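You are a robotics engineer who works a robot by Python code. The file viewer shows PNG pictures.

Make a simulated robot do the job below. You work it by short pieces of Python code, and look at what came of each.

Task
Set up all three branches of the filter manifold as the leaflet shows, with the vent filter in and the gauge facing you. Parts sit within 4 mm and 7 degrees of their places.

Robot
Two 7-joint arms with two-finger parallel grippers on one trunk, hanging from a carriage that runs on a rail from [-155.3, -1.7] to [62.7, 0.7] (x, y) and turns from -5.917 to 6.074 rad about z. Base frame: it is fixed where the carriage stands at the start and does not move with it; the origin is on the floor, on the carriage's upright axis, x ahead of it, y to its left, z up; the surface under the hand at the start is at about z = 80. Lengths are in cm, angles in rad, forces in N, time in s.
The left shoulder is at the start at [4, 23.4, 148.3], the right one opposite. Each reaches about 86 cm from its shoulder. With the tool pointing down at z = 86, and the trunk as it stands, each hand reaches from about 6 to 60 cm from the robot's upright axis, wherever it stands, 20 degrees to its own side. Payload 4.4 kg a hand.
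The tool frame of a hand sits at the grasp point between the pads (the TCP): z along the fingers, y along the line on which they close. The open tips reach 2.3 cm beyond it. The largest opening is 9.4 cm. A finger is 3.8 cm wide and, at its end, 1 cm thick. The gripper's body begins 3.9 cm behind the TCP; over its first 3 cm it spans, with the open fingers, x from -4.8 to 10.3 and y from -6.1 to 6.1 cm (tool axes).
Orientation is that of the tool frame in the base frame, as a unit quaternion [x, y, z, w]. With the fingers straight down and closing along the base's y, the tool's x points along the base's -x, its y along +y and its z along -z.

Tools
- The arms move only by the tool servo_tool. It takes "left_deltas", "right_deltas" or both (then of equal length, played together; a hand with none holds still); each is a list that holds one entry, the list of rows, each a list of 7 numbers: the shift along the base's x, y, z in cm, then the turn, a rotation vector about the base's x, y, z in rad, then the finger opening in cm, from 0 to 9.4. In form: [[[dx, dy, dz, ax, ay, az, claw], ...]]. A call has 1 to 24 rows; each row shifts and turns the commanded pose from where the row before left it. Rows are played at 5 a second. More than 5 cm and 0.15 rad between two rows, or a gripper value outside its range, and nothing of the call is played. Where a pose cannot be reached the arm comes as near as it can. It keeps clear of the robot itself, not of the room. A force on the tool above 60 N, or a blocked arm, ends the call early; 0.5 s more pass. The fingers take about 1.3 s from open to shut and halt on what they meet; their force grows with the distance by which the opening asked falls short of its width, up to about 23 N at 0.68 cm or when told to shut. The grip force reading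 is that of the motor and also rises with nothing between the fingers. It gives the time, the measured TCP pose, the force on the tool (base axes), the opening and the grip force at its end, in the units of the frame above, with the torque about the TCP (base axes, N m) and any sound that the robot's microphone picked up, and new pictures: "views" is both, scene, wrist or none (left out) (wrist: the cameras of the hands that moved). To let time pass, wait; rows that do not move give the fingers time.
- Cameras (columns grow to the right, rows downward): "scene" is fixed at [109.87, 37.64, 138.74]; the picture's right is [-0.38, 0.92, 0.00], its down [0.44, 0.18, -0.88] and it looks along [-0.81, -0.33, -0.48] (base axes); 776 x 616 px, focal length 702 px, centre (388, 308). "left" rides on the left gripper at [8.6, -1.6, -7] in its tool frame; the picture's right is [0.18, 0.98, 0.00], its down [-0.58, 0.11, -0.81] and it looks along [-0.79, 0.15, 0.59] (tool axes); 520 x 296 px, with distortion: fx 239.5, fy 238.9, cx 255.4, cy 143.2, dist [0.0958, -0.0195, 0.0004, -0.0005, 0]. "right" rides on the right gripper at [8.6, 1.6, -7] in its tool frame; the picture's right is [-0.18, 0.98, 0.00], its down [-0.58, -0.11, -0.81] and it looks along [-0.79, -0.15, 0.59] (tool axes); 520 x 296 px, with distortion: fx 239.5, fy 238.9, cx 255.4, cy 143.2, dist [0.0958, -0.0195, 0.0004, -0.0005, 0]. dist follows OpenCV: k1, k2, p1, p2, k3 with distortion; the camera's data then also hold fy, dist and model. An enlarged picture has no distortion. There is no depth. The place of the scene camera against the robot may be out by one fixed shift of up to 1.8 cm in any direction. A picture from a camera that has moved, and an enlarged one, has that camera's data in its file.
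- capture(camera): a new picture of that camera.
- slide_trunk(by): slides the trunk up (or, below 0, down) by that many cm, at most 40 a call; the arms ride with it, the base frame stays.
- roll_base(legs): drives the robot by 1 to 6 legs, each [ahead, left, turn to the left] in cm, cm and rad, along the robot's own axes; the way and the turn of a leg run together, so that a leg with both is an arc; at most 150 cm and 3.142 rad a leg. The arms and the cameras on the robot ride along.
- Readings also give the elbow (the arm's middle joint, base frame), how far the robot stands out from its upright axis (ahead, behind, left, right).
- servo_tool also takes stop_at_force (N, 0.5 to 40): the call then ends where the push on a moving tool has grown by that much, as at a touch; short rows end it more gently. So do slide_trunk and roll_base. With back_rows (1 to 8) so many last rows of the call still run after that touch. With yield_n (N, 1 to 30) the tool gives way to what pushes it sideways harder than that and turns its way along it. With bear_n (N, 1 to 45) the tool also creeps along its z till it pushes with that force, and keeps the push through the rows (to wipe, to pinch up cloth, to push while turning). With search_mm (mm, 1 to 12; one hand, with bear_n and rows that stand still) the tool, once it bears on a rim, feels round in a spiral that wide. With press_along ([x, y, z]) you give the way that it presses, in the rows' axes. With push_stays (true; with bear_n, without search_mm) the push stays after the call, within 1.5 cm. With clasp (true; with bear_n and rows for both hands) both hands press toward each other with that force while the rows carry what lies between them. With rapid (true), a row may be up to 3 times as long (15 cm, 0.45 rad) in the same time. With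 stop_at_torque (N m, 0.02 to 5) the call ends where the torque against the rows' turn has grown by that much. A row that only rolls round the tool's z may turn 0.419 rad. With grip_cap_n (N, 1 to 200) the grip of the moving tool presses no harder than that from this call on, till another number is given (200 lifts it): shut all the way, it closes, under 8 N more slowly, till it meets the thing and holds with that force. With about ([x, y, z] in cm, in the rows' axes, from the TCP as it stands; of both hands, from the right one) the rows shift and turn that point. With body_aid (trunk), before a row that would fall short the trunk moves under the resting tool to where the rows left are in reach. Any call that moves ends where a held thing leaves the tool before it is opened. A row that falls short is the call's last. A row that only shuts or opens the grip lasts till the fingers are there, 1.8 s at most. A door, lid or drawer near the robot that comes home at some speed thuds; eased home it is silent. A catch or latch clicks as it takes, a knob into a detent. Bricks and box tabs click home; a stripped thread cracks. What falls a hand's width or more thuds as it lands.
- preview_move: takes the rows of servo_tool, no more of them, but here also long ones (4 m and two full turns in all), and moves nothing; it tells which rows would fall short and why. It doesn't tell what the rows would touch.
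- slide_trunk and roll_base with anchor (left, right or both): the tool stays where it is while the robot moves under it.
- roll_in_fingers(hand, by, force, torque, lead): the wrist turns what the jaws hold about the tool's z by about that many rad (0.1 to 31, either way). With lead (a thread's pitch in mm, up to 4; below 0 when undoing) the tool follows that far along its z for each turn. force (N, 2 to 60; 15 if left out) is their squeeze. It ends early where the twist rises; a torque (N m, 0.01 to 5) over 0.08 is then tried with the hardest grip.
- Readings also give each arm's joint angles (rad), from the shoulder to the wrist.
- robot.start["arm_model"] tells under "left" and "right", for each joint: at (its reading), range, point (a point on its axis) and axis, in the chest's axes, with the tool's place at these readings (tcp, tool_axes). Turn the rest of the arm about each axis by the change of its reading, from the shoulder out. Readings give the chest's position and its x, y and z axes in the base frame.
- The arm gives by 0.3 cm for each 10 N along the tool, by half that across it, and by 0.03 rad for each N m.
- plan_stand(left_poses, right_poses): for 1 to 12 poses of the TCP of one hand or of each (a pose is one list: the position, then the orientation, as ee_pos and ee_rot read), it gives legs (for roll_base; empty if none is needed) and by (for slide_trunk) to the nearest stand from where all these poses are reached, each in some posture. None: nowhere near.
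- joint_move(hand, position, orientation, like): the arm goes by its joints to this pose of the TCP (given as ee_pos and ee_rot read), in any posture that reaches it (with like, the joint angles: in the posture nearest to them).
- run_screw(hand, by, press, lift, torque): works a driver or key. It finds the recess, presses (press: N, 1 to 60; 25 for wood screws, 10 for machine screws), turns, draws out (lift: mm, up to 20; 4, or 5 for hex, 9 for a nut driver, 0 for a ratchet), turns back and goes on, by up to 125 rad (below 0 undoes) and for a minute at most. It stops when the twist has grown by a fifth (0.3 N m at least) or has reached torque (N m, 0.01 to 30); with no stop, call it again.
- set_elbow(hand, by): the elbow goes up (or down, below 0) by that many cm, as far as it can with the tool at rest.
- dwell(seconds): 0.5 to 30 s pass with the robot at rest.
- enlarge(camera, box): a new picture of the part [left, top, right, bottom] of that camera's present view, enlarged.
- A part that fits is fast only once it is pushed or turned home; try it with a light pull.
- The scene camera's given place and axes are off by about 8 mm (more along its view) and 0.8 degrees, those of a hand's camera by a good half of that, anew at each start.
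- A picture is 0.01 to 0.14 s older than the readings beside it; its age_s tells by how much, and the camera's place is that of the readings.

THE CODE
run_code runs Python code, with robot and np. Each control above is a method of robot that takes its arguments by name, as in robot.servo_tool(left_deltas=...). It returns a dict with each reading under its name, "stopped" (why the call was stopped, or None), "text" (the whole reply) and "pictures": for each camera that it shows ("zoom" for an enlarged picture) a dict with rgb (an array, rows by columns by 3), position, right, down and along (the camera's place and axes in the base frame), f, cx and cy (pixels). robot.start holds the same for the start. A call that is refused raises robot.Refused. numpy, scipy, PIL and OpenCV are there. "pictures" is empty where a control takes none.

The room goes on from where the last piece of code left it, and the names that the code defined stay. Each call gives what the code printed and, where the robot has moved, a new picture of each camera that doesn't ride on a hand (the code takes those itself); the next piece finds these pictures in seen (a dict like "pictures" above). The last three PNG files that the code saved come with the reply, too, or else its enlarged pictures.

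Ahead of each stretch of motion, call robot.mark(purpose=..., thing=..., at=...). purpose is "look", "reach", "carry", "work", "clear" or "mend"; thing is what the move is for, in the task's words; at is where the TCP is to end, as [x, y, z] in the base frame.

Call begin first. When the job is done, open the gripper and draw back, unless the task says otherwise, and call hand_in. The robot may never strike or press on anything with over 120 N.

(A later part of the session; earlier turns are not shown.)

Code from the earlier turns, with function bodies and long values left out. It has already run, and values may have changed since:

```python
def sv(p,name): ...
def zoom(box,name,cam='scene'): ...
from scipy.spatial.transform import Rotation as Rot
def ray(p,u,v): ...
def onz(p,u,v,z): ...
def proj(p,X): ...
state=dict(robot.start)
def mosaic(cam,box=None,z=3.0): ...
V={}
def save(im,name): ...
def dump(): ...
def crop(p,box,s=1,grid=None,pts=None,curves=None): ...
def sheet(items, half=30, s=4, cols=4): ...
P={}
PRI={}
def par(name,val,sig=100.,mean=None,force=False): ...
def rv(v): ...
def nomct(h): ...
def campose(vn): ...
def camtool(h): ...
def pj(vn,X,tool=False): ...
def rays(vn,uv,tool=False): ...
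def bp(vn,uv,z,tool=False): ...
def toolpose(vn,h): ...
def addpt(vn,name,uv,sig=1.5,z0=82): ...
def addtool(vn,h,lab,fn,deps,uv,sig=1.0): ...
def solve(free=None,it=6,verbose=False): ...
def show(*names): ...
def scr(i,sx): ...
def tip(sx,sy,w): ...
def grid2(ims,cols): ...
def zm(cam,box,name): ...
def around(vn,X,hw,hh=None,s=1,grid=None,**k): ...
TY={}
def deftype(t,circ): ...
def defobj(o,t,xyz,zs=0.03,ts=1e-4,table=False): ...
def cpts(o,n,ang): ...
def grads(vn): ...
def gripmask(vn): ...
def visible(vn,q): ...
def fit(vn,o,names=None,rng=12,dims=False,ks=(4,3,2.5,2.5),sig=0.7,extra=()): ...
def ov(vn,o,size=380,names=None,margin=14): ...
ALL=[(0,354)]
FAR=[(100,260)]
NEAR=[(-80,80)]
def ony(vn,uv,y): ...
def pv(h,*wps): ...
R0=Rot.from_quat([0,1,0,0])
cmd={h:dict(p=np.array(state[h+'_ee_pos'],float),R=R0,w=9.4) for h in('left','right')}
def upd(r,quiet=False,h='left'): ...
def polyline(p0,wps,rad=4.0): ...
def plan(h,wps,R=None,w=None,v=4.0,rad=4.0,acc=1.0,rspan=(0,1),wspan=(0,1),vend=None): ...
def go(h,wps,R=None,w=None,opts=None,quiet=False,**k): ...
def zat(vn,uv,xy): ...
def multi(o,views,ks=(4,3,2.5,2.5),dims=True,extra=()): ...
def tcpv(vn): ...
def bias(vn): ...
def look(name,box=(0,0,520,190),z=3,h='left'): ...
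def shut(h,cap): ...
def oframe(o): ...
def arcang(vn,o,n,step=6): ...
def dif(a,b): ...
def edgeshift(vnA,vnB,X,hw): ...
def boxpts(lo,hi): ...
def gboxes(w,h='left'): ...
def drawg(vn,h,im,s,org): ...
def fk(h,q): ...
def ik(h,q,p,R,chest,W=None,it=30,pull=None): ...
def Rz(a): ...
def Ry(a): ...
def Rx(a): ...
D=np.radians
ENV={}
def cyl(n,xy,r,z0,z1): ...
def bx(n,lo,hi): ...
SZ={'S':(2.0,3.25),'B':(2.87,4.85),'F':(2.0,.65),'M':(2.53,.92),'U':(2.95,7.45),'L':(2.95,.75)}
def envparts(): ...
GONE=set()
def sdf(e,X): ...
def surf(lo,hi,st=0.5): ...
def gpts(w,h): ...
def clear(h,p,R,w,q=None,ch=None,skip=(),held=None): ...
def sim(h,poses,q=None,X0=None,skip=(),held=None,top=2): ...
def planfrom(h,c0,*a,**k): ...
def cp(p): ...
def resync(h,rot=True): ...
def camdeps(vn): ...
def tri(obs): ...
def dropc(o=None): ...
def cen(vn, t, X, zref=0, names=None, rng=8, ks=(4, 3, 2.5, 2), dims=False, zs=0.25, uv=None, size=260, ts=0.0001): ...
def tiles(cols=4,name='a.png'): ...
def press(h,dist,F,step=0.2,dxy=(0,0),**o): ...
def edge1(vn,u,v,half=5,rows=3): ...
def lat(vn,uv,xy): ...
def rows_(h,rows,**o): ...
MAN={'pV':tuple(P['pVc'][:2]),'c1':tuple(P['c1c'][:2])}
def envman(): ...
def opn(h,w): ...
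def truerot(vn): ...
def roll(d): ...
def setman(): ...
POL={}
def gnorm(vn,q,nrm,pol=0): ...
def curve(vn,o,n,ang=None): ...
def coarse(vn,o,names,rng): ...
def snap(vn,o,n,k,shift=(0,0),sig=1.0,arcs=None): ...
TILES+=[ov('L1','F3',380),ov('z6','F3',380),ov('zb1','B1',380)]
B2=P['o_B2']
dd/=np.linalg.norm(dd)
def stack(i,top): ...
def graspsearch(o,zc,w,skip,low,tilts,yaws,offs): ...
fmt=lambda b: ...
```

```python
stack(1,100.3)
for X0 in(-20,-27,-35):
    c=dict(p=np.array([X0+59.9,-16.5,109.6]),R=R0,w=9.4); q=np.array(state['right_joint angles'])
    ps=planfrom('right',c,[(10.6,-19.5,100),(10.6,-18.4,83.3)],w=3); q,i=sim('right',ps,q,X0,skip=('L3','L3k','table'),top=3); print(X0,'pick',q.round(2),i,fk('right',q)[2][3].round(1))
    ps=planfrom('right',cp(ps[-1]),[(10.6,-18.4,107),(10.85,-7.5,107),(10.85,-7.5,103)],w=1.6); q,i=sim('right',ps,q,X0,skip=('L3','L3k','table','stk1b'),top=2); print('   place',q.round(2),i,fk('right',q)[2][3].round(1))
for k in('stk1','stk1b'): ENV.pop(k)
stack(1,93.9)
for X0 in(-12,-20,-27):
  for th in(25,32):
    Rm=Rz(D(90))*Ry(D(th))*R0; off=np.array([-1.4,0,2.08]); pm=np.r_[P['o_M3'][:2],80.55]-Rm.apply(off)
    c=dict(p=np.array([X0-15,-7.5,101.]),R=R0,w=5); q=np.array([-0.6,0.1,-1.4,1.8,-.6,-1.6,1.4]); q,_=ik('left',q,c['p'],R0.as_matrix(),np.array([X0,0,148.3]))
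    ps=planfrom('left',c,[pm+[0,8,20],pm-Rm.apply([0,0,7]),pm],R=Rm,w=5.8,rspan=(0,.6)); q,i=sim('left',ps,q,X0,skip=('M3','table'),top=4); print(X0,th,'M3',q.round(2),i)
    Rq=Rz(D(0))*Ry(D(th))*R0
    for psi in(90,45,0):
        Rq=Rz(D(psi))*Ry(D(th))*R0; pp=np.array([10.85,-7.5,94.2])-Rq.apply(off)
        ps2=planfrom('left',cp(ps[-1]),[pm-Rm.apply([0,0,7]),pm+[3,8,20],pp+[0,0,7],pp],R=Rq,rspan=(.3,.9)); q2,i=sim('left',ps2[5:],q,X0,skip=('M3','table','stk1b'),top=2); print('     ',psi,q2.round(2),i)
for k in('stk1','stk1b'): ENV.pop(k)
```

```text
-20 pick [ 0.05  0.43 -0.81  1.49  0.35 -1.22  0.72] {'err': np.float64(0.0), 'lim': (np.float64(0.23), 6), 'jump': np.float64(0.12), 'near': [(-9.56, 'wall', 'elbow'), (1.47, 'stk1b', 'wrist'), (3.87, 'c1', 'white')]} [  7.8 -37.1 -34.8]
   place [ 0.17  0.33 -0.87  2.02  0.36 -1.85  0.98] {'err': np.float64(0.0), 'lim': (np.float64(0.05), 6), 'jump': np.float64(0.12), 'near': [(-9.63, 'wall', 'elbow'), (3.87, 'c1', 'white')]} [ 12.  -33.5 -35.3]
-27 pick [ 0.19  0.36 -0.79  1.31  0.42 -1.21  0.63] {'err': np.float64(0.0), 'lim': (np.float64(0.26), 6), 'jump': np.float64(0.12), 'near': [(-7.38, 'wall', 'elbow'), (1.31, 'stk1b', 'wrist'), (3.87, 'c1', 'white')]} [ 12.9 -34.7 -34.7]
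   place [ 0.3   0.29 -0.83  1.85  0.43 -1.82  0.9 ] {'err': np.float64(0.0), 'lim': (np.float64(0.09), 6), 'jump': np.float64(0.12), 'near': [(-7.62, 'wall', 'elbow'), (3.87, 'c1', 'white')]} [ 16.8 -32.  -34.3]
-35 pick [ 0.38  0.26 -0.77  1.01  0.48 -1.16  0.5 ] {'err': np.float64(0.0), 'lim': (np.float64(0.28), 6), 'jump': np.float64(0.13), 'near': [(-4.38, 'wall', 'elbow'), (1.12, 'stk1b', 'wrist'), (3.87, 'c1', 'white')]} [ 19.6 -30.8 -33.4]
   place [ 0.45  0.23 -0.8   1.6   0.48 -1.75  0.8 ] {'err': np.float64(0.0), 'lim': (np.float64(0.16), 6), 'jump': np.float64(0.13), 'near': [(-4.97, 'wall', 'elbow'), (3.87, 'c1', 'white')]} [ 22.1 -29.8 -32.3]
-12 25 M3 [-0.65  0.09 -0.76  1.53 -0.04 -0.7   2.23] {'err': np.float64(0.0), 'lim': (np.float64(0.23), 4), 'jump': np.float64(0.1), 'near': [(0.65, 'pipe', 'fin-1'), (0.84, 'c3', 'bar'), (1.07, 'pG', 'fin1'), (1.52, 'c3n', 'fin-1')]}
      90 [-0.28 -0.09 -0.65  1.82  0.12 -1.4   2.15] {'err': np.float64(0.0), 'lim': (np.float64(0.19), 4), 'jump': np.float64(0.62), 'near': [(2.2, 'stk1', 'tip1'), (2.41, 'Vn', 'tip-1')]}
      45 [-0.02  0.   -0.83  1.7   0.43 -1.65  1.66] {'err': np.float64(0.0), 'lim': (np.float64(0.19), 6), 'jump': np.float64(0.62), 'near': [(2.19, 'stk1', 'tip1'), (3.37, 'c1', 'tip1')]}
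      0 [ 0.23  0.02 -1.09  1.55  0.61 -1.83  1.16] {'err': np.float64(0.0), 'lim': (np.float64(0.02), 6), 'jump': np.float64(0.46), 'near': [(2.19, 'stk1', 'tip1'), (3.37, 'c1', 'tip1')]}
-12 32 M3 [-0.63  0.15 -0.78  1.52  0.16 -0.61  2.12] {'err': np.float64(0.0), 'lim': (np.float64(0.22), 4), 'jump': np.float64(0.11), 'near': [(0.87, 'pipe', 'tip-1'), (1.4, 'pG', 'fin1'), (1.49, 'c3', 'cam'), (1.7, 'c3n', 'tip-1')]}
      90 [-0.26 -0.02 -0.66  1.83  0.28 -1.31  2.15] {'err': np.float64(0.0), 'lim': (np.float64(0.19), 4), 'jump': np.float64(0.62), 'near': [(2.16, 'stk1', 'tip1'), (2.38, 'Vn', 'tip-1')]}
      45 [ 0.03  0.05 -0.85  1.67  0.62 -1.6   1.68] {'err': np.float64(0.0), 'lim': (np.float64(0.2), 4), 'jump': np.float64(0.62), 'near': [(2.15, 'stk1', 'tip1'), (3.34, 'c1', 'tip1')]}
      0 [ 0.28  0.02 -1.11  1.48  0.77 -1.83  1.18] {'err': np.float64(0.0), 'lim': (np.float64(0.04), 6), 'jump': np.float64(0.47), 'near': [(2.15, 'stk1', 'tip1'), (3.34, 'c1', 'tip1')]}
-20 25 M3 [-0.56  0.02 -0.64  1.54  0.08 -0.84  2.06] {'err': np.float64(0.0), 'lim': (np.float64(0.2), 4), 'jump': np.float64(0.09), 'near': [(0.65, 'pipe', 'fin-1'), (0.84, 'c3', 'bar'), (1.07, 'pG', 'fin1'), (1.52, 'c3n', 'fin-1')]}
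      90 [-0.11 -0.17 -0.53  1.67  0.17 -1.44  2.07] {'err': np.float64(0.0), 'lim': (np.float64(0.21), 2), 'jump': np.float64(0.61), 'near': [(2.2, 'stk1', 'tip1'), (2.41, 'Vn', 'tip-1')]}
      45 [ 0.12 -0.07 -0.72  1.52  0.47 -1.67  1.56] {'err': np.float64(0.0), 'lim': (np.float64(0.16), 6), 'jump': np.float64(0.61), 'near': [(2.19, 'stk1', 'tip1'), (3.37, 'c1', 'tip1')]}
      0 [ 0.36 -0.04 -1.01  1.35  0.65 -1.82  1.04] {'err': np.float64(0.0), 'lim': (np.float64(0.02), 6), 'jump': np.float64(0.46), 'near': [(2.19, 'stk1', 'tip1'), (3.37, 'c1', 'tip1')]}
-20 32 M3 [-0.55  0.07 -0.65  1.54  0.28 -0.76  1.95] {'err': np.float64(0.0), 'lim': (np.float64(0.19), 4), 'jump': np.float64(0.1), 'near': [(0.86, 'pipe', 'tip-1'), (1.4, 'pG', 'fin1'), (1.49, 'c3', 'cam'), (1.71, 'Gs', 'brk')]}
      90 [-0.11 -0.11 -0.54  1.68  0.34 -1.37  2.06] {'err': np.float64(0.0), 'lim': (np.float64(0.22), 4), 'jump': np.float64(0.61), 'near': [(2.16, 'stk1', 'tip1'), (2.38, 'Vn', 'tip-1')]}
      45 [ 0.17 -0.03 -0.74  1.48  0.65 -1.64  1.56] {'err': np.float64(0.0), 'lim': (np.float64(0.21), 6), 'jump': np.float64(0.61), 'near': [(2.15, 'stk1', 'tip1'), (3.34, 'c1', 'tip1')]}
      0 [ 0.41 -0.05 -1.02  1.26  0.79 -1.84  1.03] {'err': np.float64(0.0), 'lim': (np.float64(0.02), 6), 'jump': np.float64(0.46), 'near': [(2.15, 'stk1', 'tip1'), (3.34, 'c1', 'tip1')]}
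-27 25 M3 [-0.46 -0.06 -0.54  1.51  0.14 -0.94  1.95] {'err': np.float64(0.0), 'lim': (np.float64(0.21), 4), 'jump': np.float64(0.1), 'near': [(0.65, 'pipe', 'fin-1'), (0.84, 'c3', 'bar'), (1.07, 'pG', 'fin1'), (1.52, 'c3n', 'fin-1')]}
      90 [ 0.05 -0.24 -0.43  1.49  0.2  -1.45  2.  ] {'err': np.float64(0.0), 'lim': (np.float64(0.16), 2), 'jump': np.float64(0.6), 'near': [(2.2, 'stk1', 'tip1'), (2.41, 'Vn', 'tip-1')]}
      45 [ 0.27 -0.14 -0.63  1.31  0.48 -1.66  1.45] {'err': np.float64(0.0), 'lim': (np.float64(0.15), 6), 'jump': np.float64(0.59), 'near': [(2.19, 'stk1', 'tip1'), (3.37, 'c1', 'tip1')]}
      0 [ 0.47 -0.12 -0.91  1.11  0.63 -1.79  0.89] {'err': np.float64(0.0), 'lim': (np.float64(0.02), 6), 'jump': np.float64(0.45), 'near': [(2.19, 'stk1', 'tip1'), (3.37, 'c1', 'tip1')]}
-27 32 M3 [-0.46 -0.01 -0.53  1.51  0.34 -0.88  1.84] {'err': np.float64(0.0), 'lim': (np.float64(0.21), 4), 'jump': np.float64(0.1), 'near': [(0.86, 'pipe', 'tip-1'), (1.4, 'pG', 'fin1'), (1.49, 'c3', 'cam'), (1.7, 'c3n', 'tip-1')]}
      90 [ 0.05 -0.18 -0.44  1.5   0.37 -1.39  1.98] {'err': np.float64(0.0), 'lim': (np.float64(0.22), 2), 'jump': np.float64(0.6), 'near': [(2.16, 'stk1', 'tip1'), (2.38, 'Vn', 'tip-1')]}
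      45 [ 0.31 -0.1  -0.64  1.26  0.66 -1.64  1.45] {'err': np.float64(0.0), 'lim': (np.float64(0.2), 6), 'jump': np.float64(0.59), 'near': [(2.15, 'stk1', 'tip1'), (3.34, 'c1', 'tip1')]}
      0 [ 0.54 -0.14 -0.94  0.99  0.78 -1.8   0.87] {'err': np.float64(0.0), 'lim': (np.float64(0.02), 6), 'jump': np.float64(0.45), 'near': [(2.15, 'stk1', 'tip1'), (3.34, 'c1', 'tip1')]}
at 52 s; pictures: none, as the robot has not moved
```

```python
deftype('B',{'out':(5.22,2.4,[(120,240)]),'in':(5.22,2.13,ALL),'flb':(3.88,2.9,NEAR),'tip':(0.12,.48,[(-60,60)]),'fl':(4.92,2.04,[(140,220)])})
SZ['B']=(2.92,5.25); envparts()
NV=[16]
def lk(box=(130,0,390,150),z=3,h='left'):
    NV[0]+=1; n=h[0].upper()+str(NV[0]); look(n,box,z,h); camdeps(n); return n
def zs_(X):
    NV[0]+=1; n='z%d'%NV[0]; u,v=(pj('S0',X)[0]+0.5-[V['S0']['cx']+.5,V['S0']['cy']+.5])/4+[388,308]
    zm('scene',[int(u)-40,int(v)-40,int(u)+40,int(v)+40],n); return n
def checked(h,wp,skip=(),held=None,need=0.8,opts=None,first=0,**k):
    rows,ps=plan(h,wp,**k); q,i=sim(h,ps,skip=skip,held=held,top=3)
    print('plan',len(ps),'rows lim',float(i['lim'][0]),i['lim'][1],'err',float(i['err']),i['near'])
    assert i['err']<0.002 and i['lim'][0]>0.04 and i['near'][0][0]>=need and len(ps)<=24
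    return go(h,wp,opts=opts,**k)
resync('left'); p=cmd['left']['p']
robot.mark(purpose='clear',thing='gauge',at=(p+[0,0,7]).round(1).tolist())
opn('left',3.6)
S=P['o_S3'][:2]
robot.mark(purpose='reach',thing='stopper for branch 1',at=[S[0],S[1],84.7])
checked('left',[p+[0,0,8],(S[0],S[1],99),(S[0],S[1],91)],R=R0,w=6.5,wspan=(.1,1),v=3.5,acc=.7,rad=4,need=.5)
n=lk(); u,X,r=cen(n,'S',[S[0],S[1],83.3],3.24,rng=20,zs=.08); print(X.round(2),r,bias(n).round(2)); tiles()
```

```text
t 52.6 stop None pos [-19.09, -7.86, 93.37] dcmd [0.14 0.   0.  ] drot [0. 0. 0.] F [-0.4, 0.5, -0.4] w 3.59 g 0.2 elb [-23.38, 23.71, 116.69] q [-0.583, 0.093, -1.333, 1.653, -0.553, -1.436, 1.393] chest [-7.63, -0.02, 148.34]
  >> left joints allow a turn about the tool's z of: [3.665, -2.094]
plan 16 rows lim 0.31 6 err 0.0 [(0.56, 'Gs', 'fin1'), (2.67, 'c3', 'tip1'), (3.15, 'pG', 'tip1')]
t 56.1 stop None pos [2.58, 6.35, 91.11] dcmd [0.18 0.03 0.11] drot [-0.002 -0.002 -0.002] F [0.4, -0.3, 0.4] w 6.49 g 0.0 elb [-13.89, 33.72, 113.96] q [-0.347, 0.347, -0.963, 1.943, -0.098, -1.463, 1.011] chest [-7.62, -0.02, 148.3]
  >> left joints allow a turn about the tool's z of: [5.411, -1.92]
[ 2.62  6.48 83.35] [0.27, 0.31, 0.41] [0.35 0.11 0.1 ]
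at 56 s; pictures: scene, a.png
```

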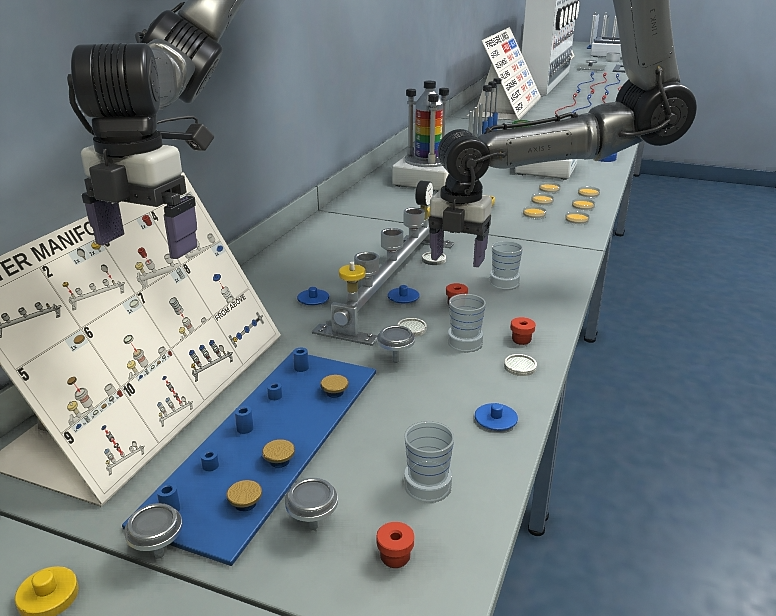

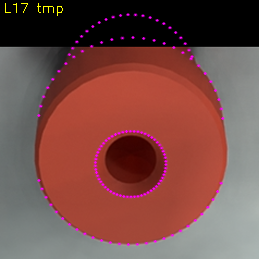

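```python
def intool(vn,X): R,t=tcpv(vn); return R.T@(np.array(X)-t)
def descend(h,vn,X,des,R=None,v=1.5,**k):
    d=Rot.from_matrix(tcpv(vn)[0]).apply(intool(vn,X))-(R or cmd[h]['R']).apply(des); g=cmd[h]['p']+d
    ax=(R or cmd[h]['R']).apply([0,0,1]); L=d@ax
    print('descend by',d.round(2)); return go(h,[g-ax*L*0.7,g],R=R,v=v,acc=.45,vend=.25,rad=1.0,rspan=(0,.4),**k)
descend('left',n,X,[0,0,1.42])
shut('left',20); GONE.add('S3'); envparts()
nh=lk((170,20,340,150)); R,t=tcpv(nh); u,X,r=cen(nh,'S',t+R@[0,0,1.42],3.24,rng=10,zs=.08); hS=intool(nh,X); print('held',hS.round(2),r); tiles()
```

```text
descend by [-0.13  0.05 -6.33]
t 58.4 stop None pos [2.43, 6.57, 84.37] dcmd [ 0.16  0.2  -0.3 ] drot [-0.002 -0.002 -0.002] F [0.7, -0.3, 0.2] w 6.49 g 0.1 elb [-13.01, 33.05, 112.99] q [-0.312, 0.316, -0.967, 1.71, -0.089, -1.276, 1.023] chest [-7.62, -0.01, 148.29]
  >> left joints allow a turn about the tool's z of: [5.411, -1.92]
t 59.8 stop None pos [2.37, 6.44, 84.62] dcmd [ 0.1   0.07 -0.05] drot [-0.002 -0.002 -0.002] F [0.1, 0.1, -0.4] w 3.87 g 18.2 elb [-13.05, 32.55, 113.08] q [-0.312, 0.316, -0.969, 1.712, -0.091, -1.276, 1.025] chest [-7.62, -0.02, 148.29]
  >> left joints allow a turn about the tool's z of: [5.411, -1.92]
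held [-0.09 -0.    1.37] [0.35, 0.5, 0.37, 0.59]
at 60 s; pictures: scene, a.png
```

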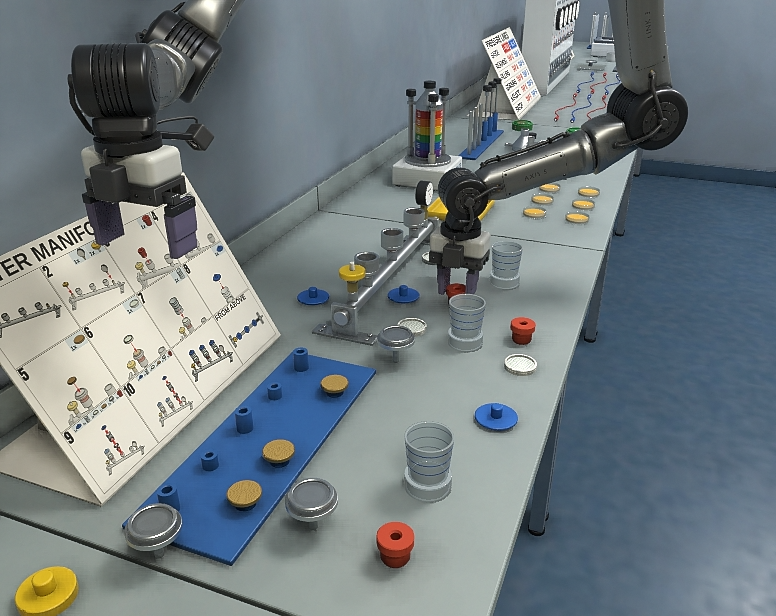

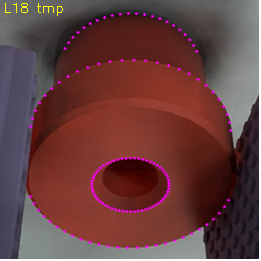

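```python
def heldpts(c,prof,ax=(0,0,-1)):
    ax=np.array(ax,float); e1=np.cross([0,1,0],ax); e1/=np.linalg.norm(e1); e2=np.cross(ax,e1)
    return np.vstack([np.array(c)+ax*z+r*(np.cos(a)*e1+np.sin(a)*e2) for z,r in prof for a in np.linspace(0,6.28,20)])
c=np.array(MAN['c1']); pre=np.r_[c,90.52+1.5+3.24]-R0.apply(hS); p=cmd['left']['p']
robot.mark(purpose='carry',thing='stopper for branch 1',at=[c[0],c[1],93.1])
checked('left',[(p[0],p[1],99),(pre[0],pre[1],99),pre],held=heldpts(hS,[(-3.24,1.6),(-1.1,2)]),skip=('table',),v=3.5,acc=.8,vend=.5,rad=(7,3))
n=lk((190,0,330,140)); camdeps(n)
R,t=tcpv(n); u,Xh,r=cen(n,'S',t+R@hS,3.24,rng=5,zs=.05); print('held',intool(n,Xh).round(2),r)
TY['C']['out']=[(-110,110)]; TY['C']['in']=[(-110,110)]
u,Xc,r=cen(n,'C',np.r_[c,90.52],names=['out','in'],rng=14,zs=.08); print('cup',Xc.round(2),intool(n,Xc).round(2),r,'offset',(Xc-Xh).round(2))
z=zs_(np.r_[c,92]); us,Xs,r=cen(z,'S',Xh,3.24,names=['fl','bot'],rng=8,zs=.05); print(Xs.round(2),r,tri([(n,pj(n,Xh)[0]),(z,us)]),tri([(n,u),('S0',pj('S0',P['c1c'])[0])]))
tiles()
```

```text
plan 14 rows lim 0.21 6 err 0.0 [(1.5, 'c1', 'held'), (2.56, 'Vs', 'held'), (3.95, 'Vn', 'held')]
t 63.1 stop None pos [10.9, -7.5, 96.53] dcmd [ 0.15 -0.02 -0.1 ] drot [-0.002 -0.002 -0.002] F [-0.2, -0.7, -1.1] w 3.86 g 18.3 elb [-7.12, 20.0, 110.86] q [-0.136, -0.023, -1.002, 1.772, -0.129, -1.712, 0.977] chest [-7.62, -0.01, 148.36]
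  >> left joints allow a turn about the tool's z of: [5.411, -0.698]
held [-0.1  -0.01  1.37] [0.3, 0.47, 0.51, 0.61]
cup [10.84 -7.47 90.43] [0.08 0.   6.11] [0.36, 0.64] offset [-0.17 -0.   -4.74]
[10.72 -7.58 95.19] [0.9, 0.92] (array([10.9051951 , -7.49062481, 95.27215855]), [array([-0.3,  0.1]), array([0.4, 0. ])]) (array([10.80095315, -7.4897151 , 90.50483769]), [array([-0.6,  0.2]), array([0.4, 0. ])])
at 63 s; pictures: scene, a.png
```

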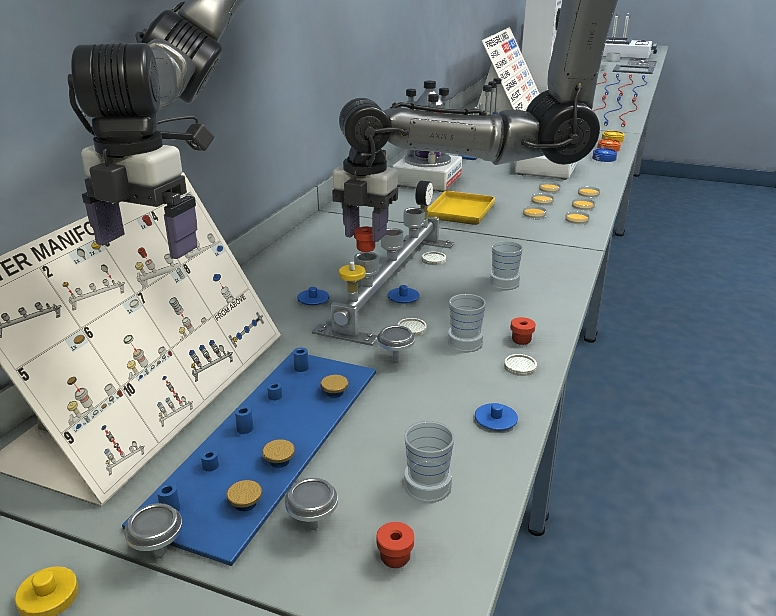

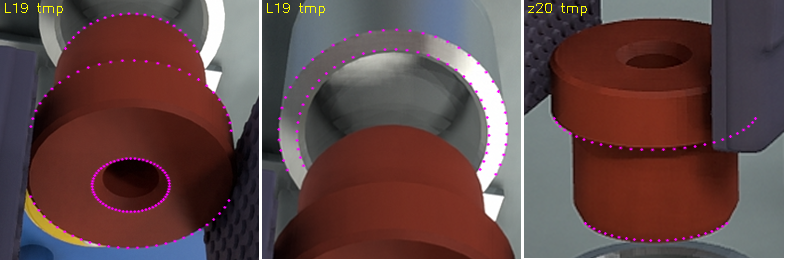

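```python
def insert(h,dxy,free,rest,F=9,step=0.22,**o):
    n1=max(2,int(np.ceil(free/0.45))); n2=int(np.ceil(rest/step))
    rows=[[dxy[0]*f,dxy[1]*f,-free/n1] for f in ([0.6,0.4]+[0]*(n1-2))]+[[0,0,-rest/n2]]*n2
    assert len(rows)<=24; return rows_(h,rows,stop_at_force=F,**o)
robot.mark(purpose='work',thing='stopper for branch 1',at=[c[0],c[1],93.0])
insert('left',(-0.13,0),1.1,3.1,F=10)
n=lk((190,0,330,140)); z=zs_(np.r_[c,92]); save(grid2([V[n]['rgb'],crop(V[z],[240,160,540,460],1.4)],2),'a.png')
```

```text
t 67.3 stop stopped in row 18 (left hand): the force on the tool changed by as much as was asked; the commanded pose now lies on the row's line, as far along as the tool got pos [10.75, -7.46, 92.91] dcmd [0.13 0.02 0.48] drot [-0.002 -0.002 -0.002] F [-0.6, -0.6, -0.6] w 3.86 g 17.9 elb [-6.39, 20.2, 111.11] q [-0.129, -0.016, -1.004, 1.665, -0.117, -1.606, 0.995] chest [-7.62, -0.02, 148.31]
  >> left joints allow a turn about the tool's z of: [5.411, -0.698]
  >> heard: snap
  >> stopped in row 18 (left hand): the force on the tool changed by as much as was asked; the commanded pose now lies on the row's line, as far along as the tool got
went down 3.62 T [-0.02, 0.0, 0.05]
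at 67 s; pictures: scene, a.png
```

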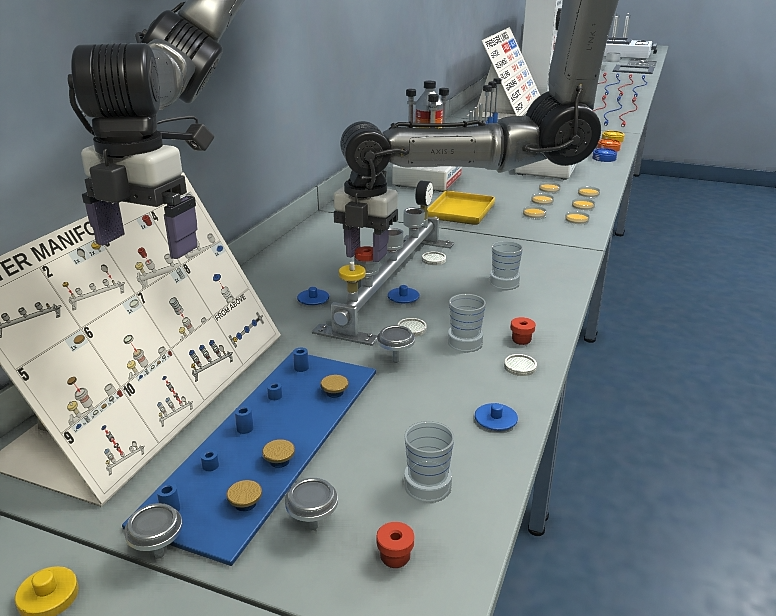

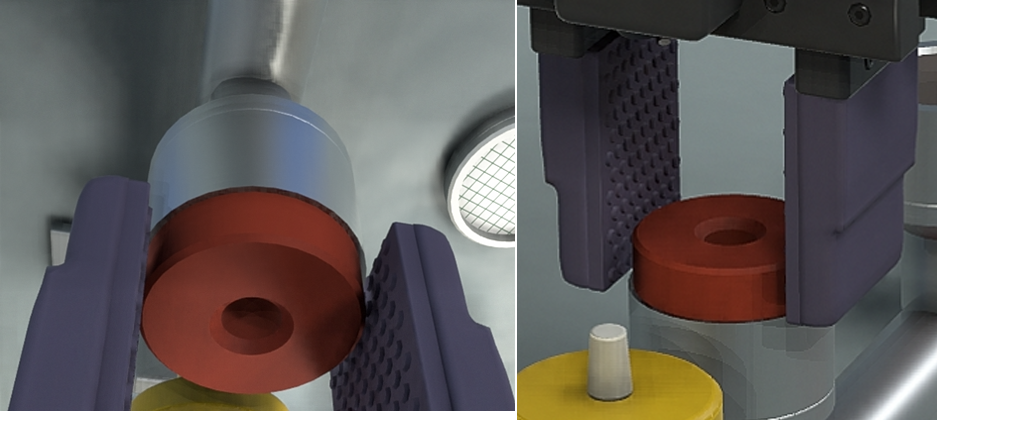

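```python
stack(1,91.7); resync('left'); p=cmd['left']['p']; B=P['o_B1'][:2]; F=P['F1c'][:2]
hb=heldpts([0,0,4.4],[(0,.5),(3.88,2.9)]); c=np.array(MAN['c1'])
def chain(h,c0,q,X0,steps):
    for lab,wp,k in steps:
        sk=k.pop('skip',()); hd=k.pop('held',None)
        ps=planfrom(h,c0,wp,**k); q,i=sim(h,ps,q,X0,skip=sk,held=hd,top=2); c0=cp(ps[-1]); print('  ',lab,len(ps),q.round(2),float(i['err']),float(i['lim'][0]),i['lim'][1],i['near'])
    return c0,q
for X0 in(26,29):
    print(X0); d=X0+7.6
    c0,q=chain('left',dict(cmd['left'],w=5.0),np.array(state['left_joint angles']),-7.6,[('up',[p+[0,0,6],(B[0]-d-3,B[1],98)],dict(R=R0,w=9))]); c0['p']=c0['p']+[d,0,0]
    chain('left',c0,q,X0,[('B1',[(*B,92),(*B,84.4)],dict(skip=('B1',))),('c1',[(*B,100),(*c,100),(*c,97.5)],dict(w=5.7,held=hb,skip=('B1','table'))),('seat',[(*c,92.8)],{}),
     ('F1',[(*c,99),(*F,95),(*F,84.7)],dict(skip=('B1','F1'))),('c1',[(*F,99),(*c,99),(*c,95.8)],dict(w=3.9,skip=('B1','F1')))])
```

```text
26
   up 11 [ 0.3  -0.13 -0.74  1.36  0.11 -1.68  0.75] 0.0 0.22 6 [(2.48, 'stk1', 'tip-1'), (2.5, 'c1', 'tip-1')]
   B1 8 [ 0.48 -0.27 -0.71  0.57  0.13 -1.11  0.68] 0.0 0.13 2 [(1.3, 'rack', 'tip-1'), (2.1, 'table', 'tip-1')]
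   c1 23 [-0.6   0.12 -1.46  1.73 -0.59 -1.54  1.46] 0.0 0.15 2 [(1.03, 'rack', 'held'), (1.4, 'stk1', 'held')]
   seat 5 [-0.57  0.11 -1.43  1.59 -0.55 -1.43  1.5 ] 0.0 0.48 6 [(0.75, 'c1', 'tip-1'), (0.85, 'stk1', 'tip-1')]
   F1 20 [ 0.18 -0.01 -0.83  1.19  0.13 -1.32  0.79] 0.0 0.29 6 [(0.85, 'stk1', 'tip-1'), (1.0, 'c1', 'tip-1')]
   c1 20 [-0.57  0.12 -1.47  1.69 -0.56 -1.51  1.49] 0.0 0.2 6 [(1.8, 'stk1', 'tip-1'), (2.29, 'B2', 'fin1')]
29
   up 10 [ 0.24 -0.11 -0.77  1.46  0.09 -1.71  0.78] 0.0 0.22 6 [(2.48, 'stk1', 'tip-1'), (2.51, 'c1', 'tip-1')]
   B1 8 [ 0.37 -0.22 -0.74  0.77  0.11 -1.19  0.72] 0.0 0.18 2 [(1.3, 'rack', 'tip-1'), (2.1, 'table', 'tip-1')]
   c1 23 [-0.64  0.12 -1.49  1.68 -0.63 -1.52  1.51] 0.0 0.18 6 [(1.03, 'rack', 'held'), (1.4, 'stk1', 'held')]
   seat 5 [-0.6   0.1  -1.46  1.54 -0.59 -1.4   1.56] 0.0 0.5 6 [(0.75, 'c1', 'tip-1'), (0.85, 'stk1', 'tip-1')]
   F1 20 [ 0.12  0.02 -0.86  1.27  0.11 -1.34  0.83] 0.0 0.3 6 [(0.85, 'stk1', 'tip-1'), (1.0, 'c1', 'tip-1')]
   c1 20 [-0.61  0.12 -1.5   1.63 -0.6  -1.49  1.54] 0.0 0.2 6 [(1.8, 'stk1', 'tip-1'), (2.29, 'B2', 'fin1')]
at 67 s; pictures: none, as the robot has not moved
```

```python
print(bp('R0',(832,515),80).round(0),bp('R0',(655,530),80).round(0),bp('R0',(942,405),80).round(0),bp('R0',(990,490),80).round(0),bp('R0',(1415,235),80).round(0))
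d=36
robot.mark(purpose='clear',thing='stopper for branch 1',at=(p+[0,0,5]).round(1).tolist())
opn('left',5.2)
robot.mark(purpose='reach',thing='funnel base for branch 1',at=[B[0],B[1],84.4])
checked('left',[p+[0,0,6.5],(B[0]-d-1.5,B[1]-0.4,98)],R=R0,w=9.0,wspan=(.1,1),v=4,acc=.8,rad=4,need=.5)
roll(d)
checked('left',[(B[0],B[1],91.5)],R=R0,v=2,acc=.5)
n=lk((130,0,390,150)); u,X,r=cen(n,'B',[*B,85.22],5.22,names=['out','in','flb','fl'],rng=14,zs=.08,size=420); print(X.round(2),r,intool(n,X).round(2),bias(n).round(2)); tiles()
```

```text
[118. -16.  80.] [118. -35.  80.] [101.  -6.  80.] [116.  -1.  80.] [88. 23. 80.]
t 68.0 stop None pos [10.89, -7.32, 92.91] dcmd [0.14 0.14 0.  ] drot [0. 0. 0.] F [-0.3, 0.6, 0.2] w 5.24 g 0.1 elb [-6.39, 20.2, 111.11] q [-0.127, -0.016, -1.002, 1.665, -0.117, -1.606, 0.993] chest [-7.62, -0.02, 148.32]
  >> left joints allow a turn about the tool's z of: [5.411, -0.698]
plan 12 rows lim 0.21 6 err 0.0 [(0.58, 'stk1', 'tip-1'), (0.78, 'c1', 'tip-1'), (2.75, 'Vs', 'tip1')]
t 70.8 stop None pos [33.04, -6.13, 98.0] dcmd [0.22 0.03 0.  ] drot [-0.002 -0.    -0.002] F [0.2, 0.0, -0.3] w 9.06 g 0.0 elb [9.27, 15.99, 113.82] q [0.284, -0.136, -0.742, 1.384, 0.096, -1.684, 0.756] chest [-7.62, -0.02, 148.32]
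  >> left joints allow a turn about the tool's z of: [4.538, -0.175]
rolled None [28.84, 0.55, 0.01] [29.04, 0.34, 148.3] [69.6, -5.51, 98.07] [-0.002, 1.0, -0.001, -0.001] [88.89, -15.94, 109.56]
plan 7 rows lim 0.25 2 err 0.0 [(4.24, 'B1', 'tip-1'), (6.04, 'k5', 'tip-1'), (8.4, 'rack', 'tip-1')]
t 74.8 stop None pos [69.9, -5.7, 91.52] dcmd [-0.42  0.06  0.02] drot [-0.002  0.002  0.004] F [0.2, -0.2, 0.0] w 9.06 g 0.1 elb [46.16, 15.15, 114.14] q [0.307, -0.166, -0.737, 1.131, 0.087, -1.468, 0.738] chest [28.97, 0.35, 148.26]
  >> left joints allow a turn about the tool's z of: [4.363, 0.0]
[70.39 -5.65 85.25] [0.28, 0.49, 0.45, 0.47] [-0.25 -0.06  6.42] [-0.18  0.18  0.17]
at 75 s; pictures: scene, a.png
```

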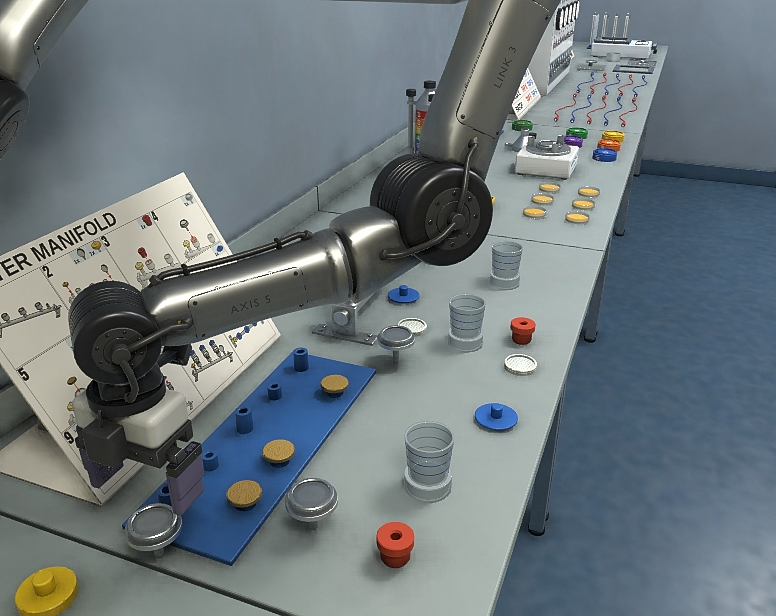

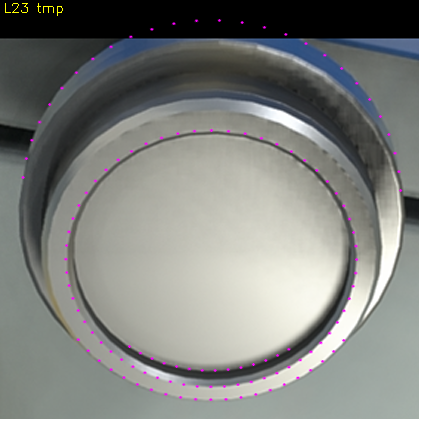

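```python
truerot(n); descend('left',n,X,[0,0,-0.82],R=R0,v=0.9)
n=lk((160,20,350,170)); R,t=tcpv(n); u,X,r=cen(n,'B',t+R@[0,0,-0.82],5.22,names=['out','in','flb','fl'],rng=16,zs=.1,size=420); print(X.round(2),r,intool(n,X).round(2)); tiles()
```

```text
descend by [ 0.25 -0.08 -7.23]
t 77.3 stop None pos [70.37, -5.69, 84.41] dcmd [-0.2   0.14  0.14] drot [ 0.004 -0.002 -0.006] F [0.7, 0.0, 0.9] w 9.06 g 0.0 elb [50.15, 14.67, 116.3] q [0.442, -0.188, -0.932, 0.728, 0.265, -1.157, 0.805] chest [28.98, 0.36, 148.3]
  >> left joints allow a turn about the tool's z of: [4.189, -0.175]
[70.45 -5.63 84.98] [0.34, 0.65, 0.73, 0.55] [ 0.01 -0.06 -0.79]
at 77 s; pictures: scene, a.png
```

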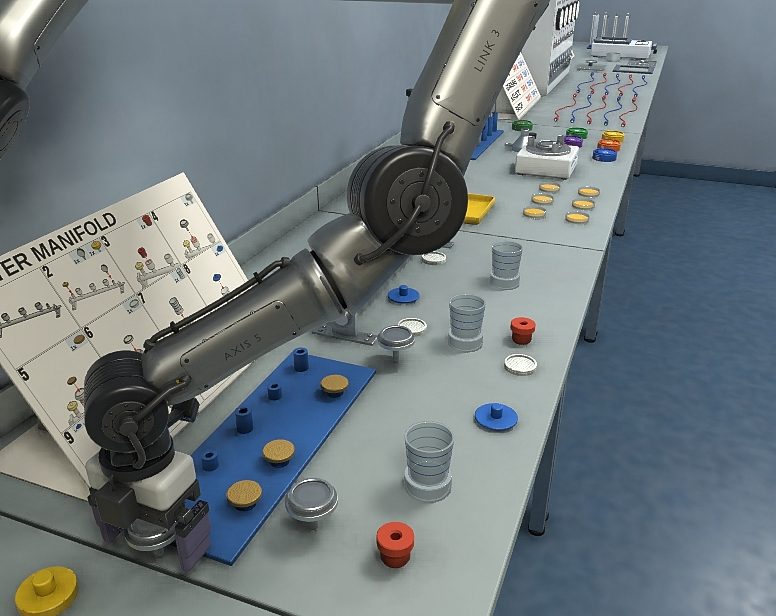

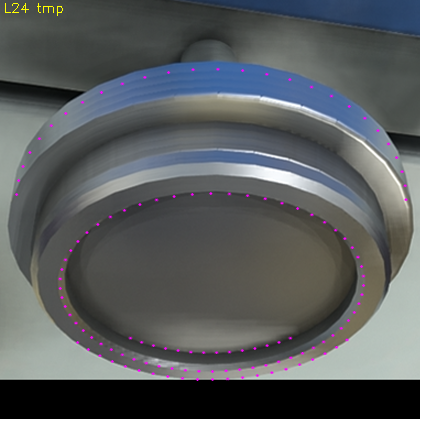

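```python
def shut(h,cap,d=None):
    rows=([[*d,0,0,0,0]] if d is not None else [])+[[0,0,0,0,0,0,0]]; cmd[h]['w']=0.0
    if d is not None: cmd[h]['p']=cmd[h]['p']+d
    return upd(robot.servo_tool(**{h+'_deltas':[rows]},grip_cap_n=cap),h=h)
shut('left',7,[0,-0.05,0]); GONE.add('B1'); envparts()
n=lk((160,20,350,170)); R,t=tcpv(n); u,X,r=cen(n,'B',t+R@[0,0,-0.9],5.22,names=['out','in','flb','fl'],rng=8,zs=.15,size=420,ks=(7,6,4,3,2.5),ts=.03); print(r,intool(n,X).round(2),(R.T@oframe('tmp')[0][:,2]).round(3))
z=zs_([70.3,-5.7,83]); TILES.append(crop(V[z],[200,100,620,520])); tiles()
```

```text
t 80.5 stop None pos [70.41, -5.8, 84.44] dcmd [-0.16  0.08  0.17] drot [ 0.004 -0.002 -0.006] F [-0.3, 0.3, 0.3] w 5.78 g 6.6 elb [50.13, 14.04, 116.33] q [0.443, -0.194, -0.93, 0.721, 0.264, -1.154, 0.805] chest [28.97, 0.35, 148.3]
  >> left joints allow a turn about the tool's z of: [4.189, 0.0]
[0.31, 0.82, 0.73, 0.56] [ 0.23 -0.01 -0.9 ] [-0.007  0.005 -1.   ]
at 81 s; pictures: scene, a.png
```

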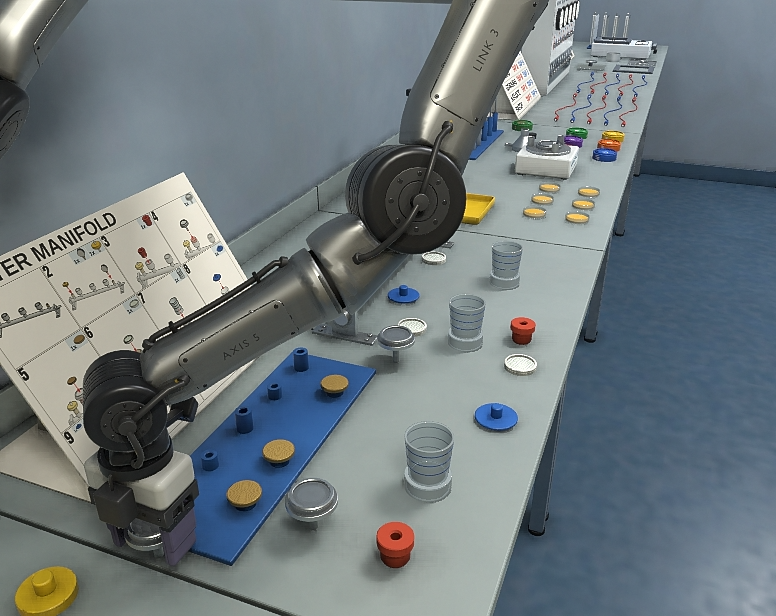

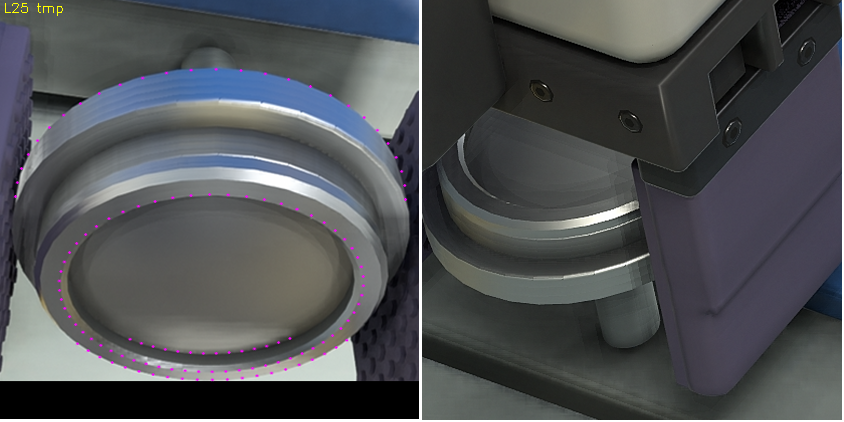

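```python
hB=np.array([0.15,-0.01,-0.87]); pre=np.r_[c,91.7+1.5+5.22]-R0.apply(hB); p=cmd['left']['p']
robot.mark(purpose='carry',thing='funnel base for branch 1',at=[c[0],c[1],92.5])
checked('left',[(p[0],p[1],98),(pre[0]+1,pre[1],101),pre],R=R0,held=heldpts(hB,[(-5.22,.5),(-1.3,2.9)]),skip=('table',),v=4.4,acc=.9,vend=.7,rad=(7,4),opts=dict(grip_cap_n=20),rspan=(.1,.5))
n=lk((190,0,330,110),z=4); z=zs_(np.r_[c,94]); save(grid2([V[n]['rgb'],crop(V[z],[240,140,540,460],1.6,25)],2),'a.png')
```

```text
plan 22 rows lim 0.19 6 err 0.0 [(1.13, 'rack', 'held'), (1.5, 'stk1', 'held'), (2.23, 'k5', 'held')]
t 85.3 stop None pos [10.74, -7.36, 97.44] dcmd [-0.25  0.11 -0.11] drot [ 0.004 -0.002 -0.006] F [-0.8, -0.1, -2.0] w 5.74 g 17.5 elb [15.15, 24.94, 115.03] q [-0.476, 0.117, -1.677, 1.679, -0.489, -1.614, 1.66] chest [28.97, 0.34, 148.22]
  >> left joints allow a turn about the tool's z of: [2.618, -1.92]
at 85 s; pictures: scene, a.png
```

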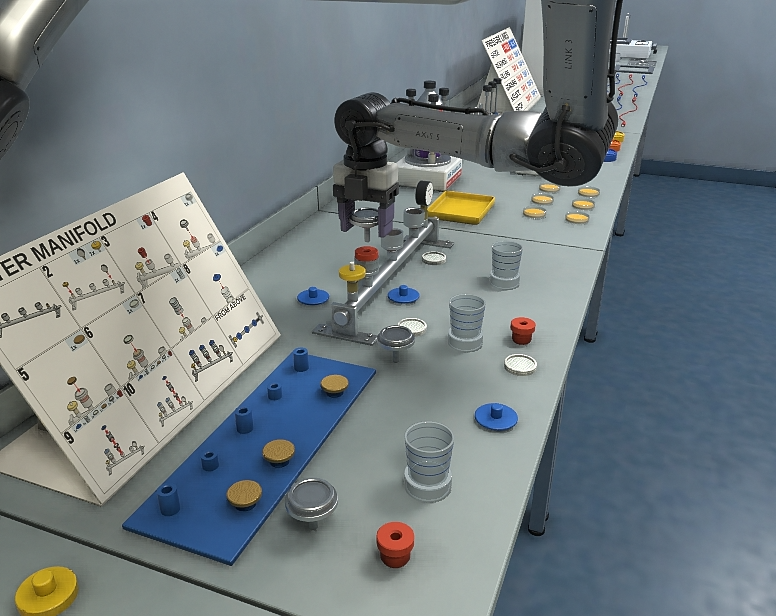

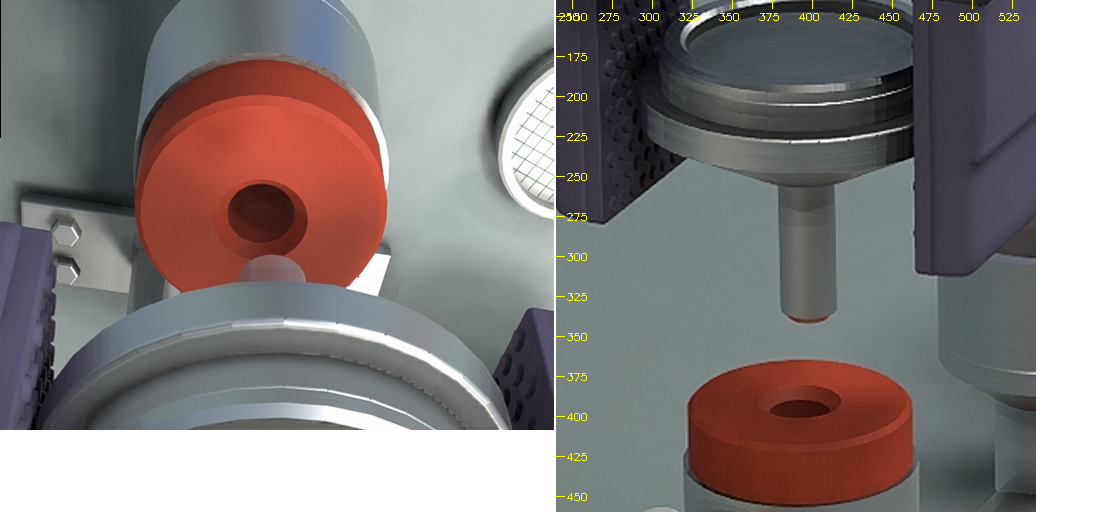

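```python
deftype('T',{'e0':(0,.36,[(-50,50)]),'e1':(.15,.5,[(-75,75)])})
deftype('H',{'ch':(0,.73,ALL),'top':(-.07,1.97,FAR),'fl':(-1.13,1.98,NEAR),'chn':(0,.73,[(-115,115)])})
def stemoff(n,z,c,hB,zt=91.7,R_=None):
    R,t=tcpv(n); V[n]['mask']=(V[n]['rgb'].max(2)==0).astype(np.uint8)
    u1,Xt,r1=cen(n,'T',t+R@(hB+[0,0,5.07]),.15,names=['e1'],rng=10,zs=.03)
    u2,Xc,r2=cen(n,'H',np.r_[c,zt],0,names=['chn','fl'],rng=22,zs=.08)
    u3,Xs,r3=cen(z,'H',np.r_[c,zt],0,names=['ch','top','fl'],rng=8,zs=.03)
    u=pj(z,Xt)[0]; best=None
    a=edge1(z,u[0]-17.5,u[1]-22,7); b=edge1(z,u[0]+17.5,u[1]-22,7); a2=edge1(z,a,u[1]-65,4); b2=edge1(z,b,u[1]-65,4)
    u4,X4,r4=cen(z,'T',Xt,.15,names=['e0'],uv=((a+b)/2,u[1]),rng=7,zs=.01); u4[0]=(a+b)/2+((a+b)-(a2+b2))/2*(u4[1]-u[1]+22)/43
    Xt3,e1=tri([(n,u1),(z,u4)]); Xc3,e2=tri([(n,u2),(z,u3)])
    print('hand only',(Xc-Xt).round(2),r1,r2,'| both',(Xc3-Xt3).round(2),e1,e2,'hole',Xc3.round(2),'stem w',round(b-a,1),'lean',round(lat(z,((a2+b2)/2,u[1]-65),Xc3)-lat(z,((a+b)/2,u[1]-22),Xc3),3),'tip in tool',intool(n,Xt3).round(2))
    return Xc3-Xt3
dd=stemoff(n,z,c,hB); tiles()
```

```text
hand only [ 0.15 -0.13 -1.65] [0.17] [0.44, 0.43] | both [ 0.21 -0.11 -1.73] [array([-4.8,  1.2]), array([2.6, 0.3])] [array([-4.,  1.]), array([2.4, 0.3])] hole [10.83 -7.41 91.62] stem w 35.4 lean -0.005 tip in tool [ 0.2  -0.07  4.12]
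at 85 s; pictures: a.png
```

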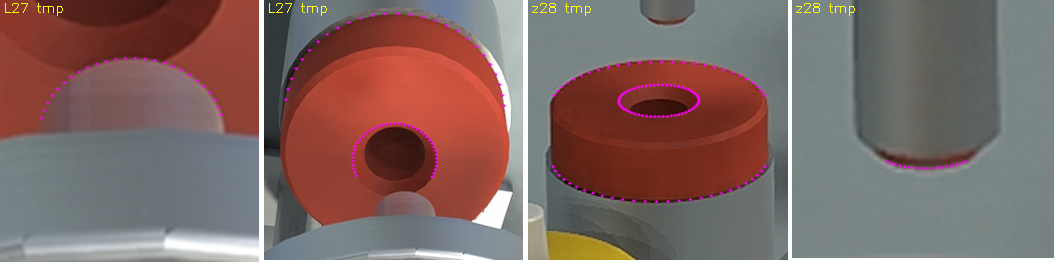

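```python
robot.mark(purpose='work',thing='funnel base for branch 1',at=[c[0],c[1],93.0])
insert('left',(0.19,-0.115),1.2,3.9,F=10)
n=lk((190,0,330,140)); z=zs_(np.r_[c,93]); save(grid2([V[n]['rgb'],crop(V[z],[240,160,540,460],1.4,25)],2),'a.png')
```

```text
t 90.0 stop stopped in row 21 (left hand): the force on the tool changed by as much as was asked; the commanded pose now lies on the row's line, as far along as the tool got pos [10.88, -7.47, 93.12] dcmd [-0.3   0.12  0.67] drot [ 0.004 -0.002 -0.008] F [-0.3, 0.6, -1.5] w 5.74 g 17.4 elb [16.27, 24.17, 114.41] q [-0.447, 0.099, -1.655, 1.548, -0.457, -1.497, 1.689] chest [28.97, 0.35, 148.22]
  >> left joints allow a turn about the tool's z of: [2.618, -1.92]
  >> stopped in row 21 (left hand): the force on the tool changed by as much as was asked; the commanded pose now lies on the row's line, as far along as the tool got
went down 4.32 T [0.05, 0.01, -0.02]
at 90 s; pictures: scene, a.png
```

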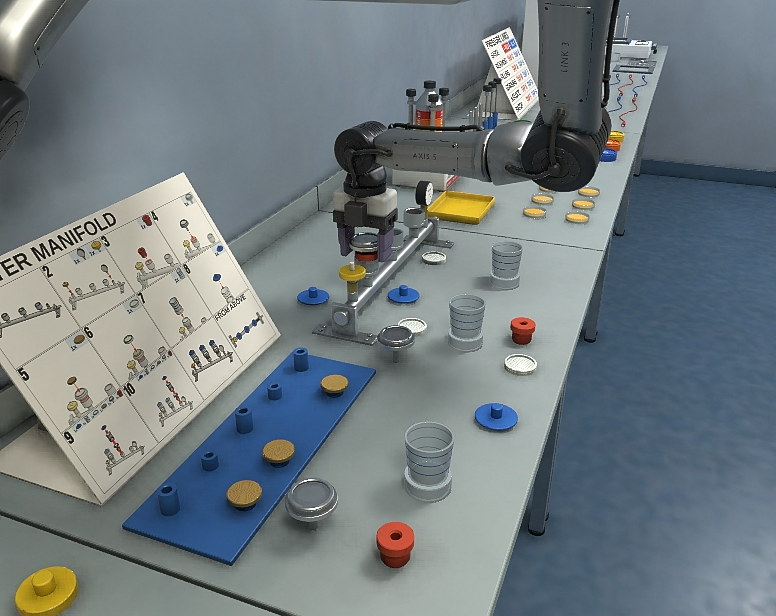

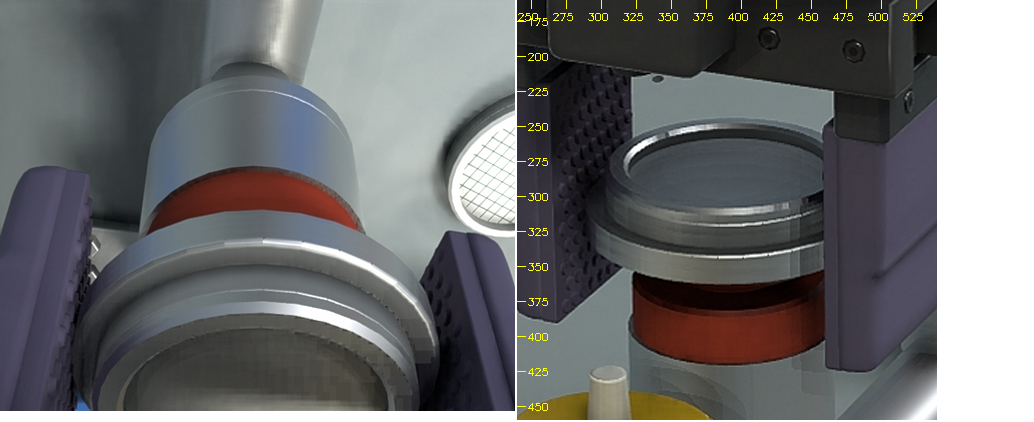

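```python
Xs=bp('z28',(397.5,336),93.2); dd_=campose('z28')[1][:2]-Xs[:2]; dd_/=np.linalg.norm(dd_); ax=np.array([10.62,-7.33])
print('end',zat('z28',(398,341),ax+.36*dd_)[2],'junction',zat('z28',(397,256),ax+.5*dd_)[2],'flange bottom',zat('z28',(397,247),ax+2.9*dd_)[2])
rows_('left',[[0,0,-0.12]]*8,stop_at_force=17)
```

```text
end 93.22 junction 95.83 flange bottom 97.03
t 92.0 stop stopped in row 7 (left hand): the force on the tool changed by as much as was asked; the commanded pose now lies on the row's line, as far along as the tool got pos [10.88, -7.51, 93.14] dcmd [ 0.   -0.04  0.98] drot [ 0.004 -0.002 -0.008] F [-0.5, -0.2, -1.7] w 5.74 g 18.1 elb [16.14, 24.15, 114.75] q [-0.45, 0.099, -1.649, 1.548, -0.461, -1.497, 1.686] chest [28.97, 0.35, 148.21]
  >> left joints allow a turn about the tool's z of: [2.618, -1.92]
  >> stopped in row 7 (left hand): the force on the tool changed by as much as was asked; the commanded pose now lies on the row's line, as far along as the tool got
went down -0.02 T [-0.02, 0.04, 0.03]
at 92 s; pictures: scene
```

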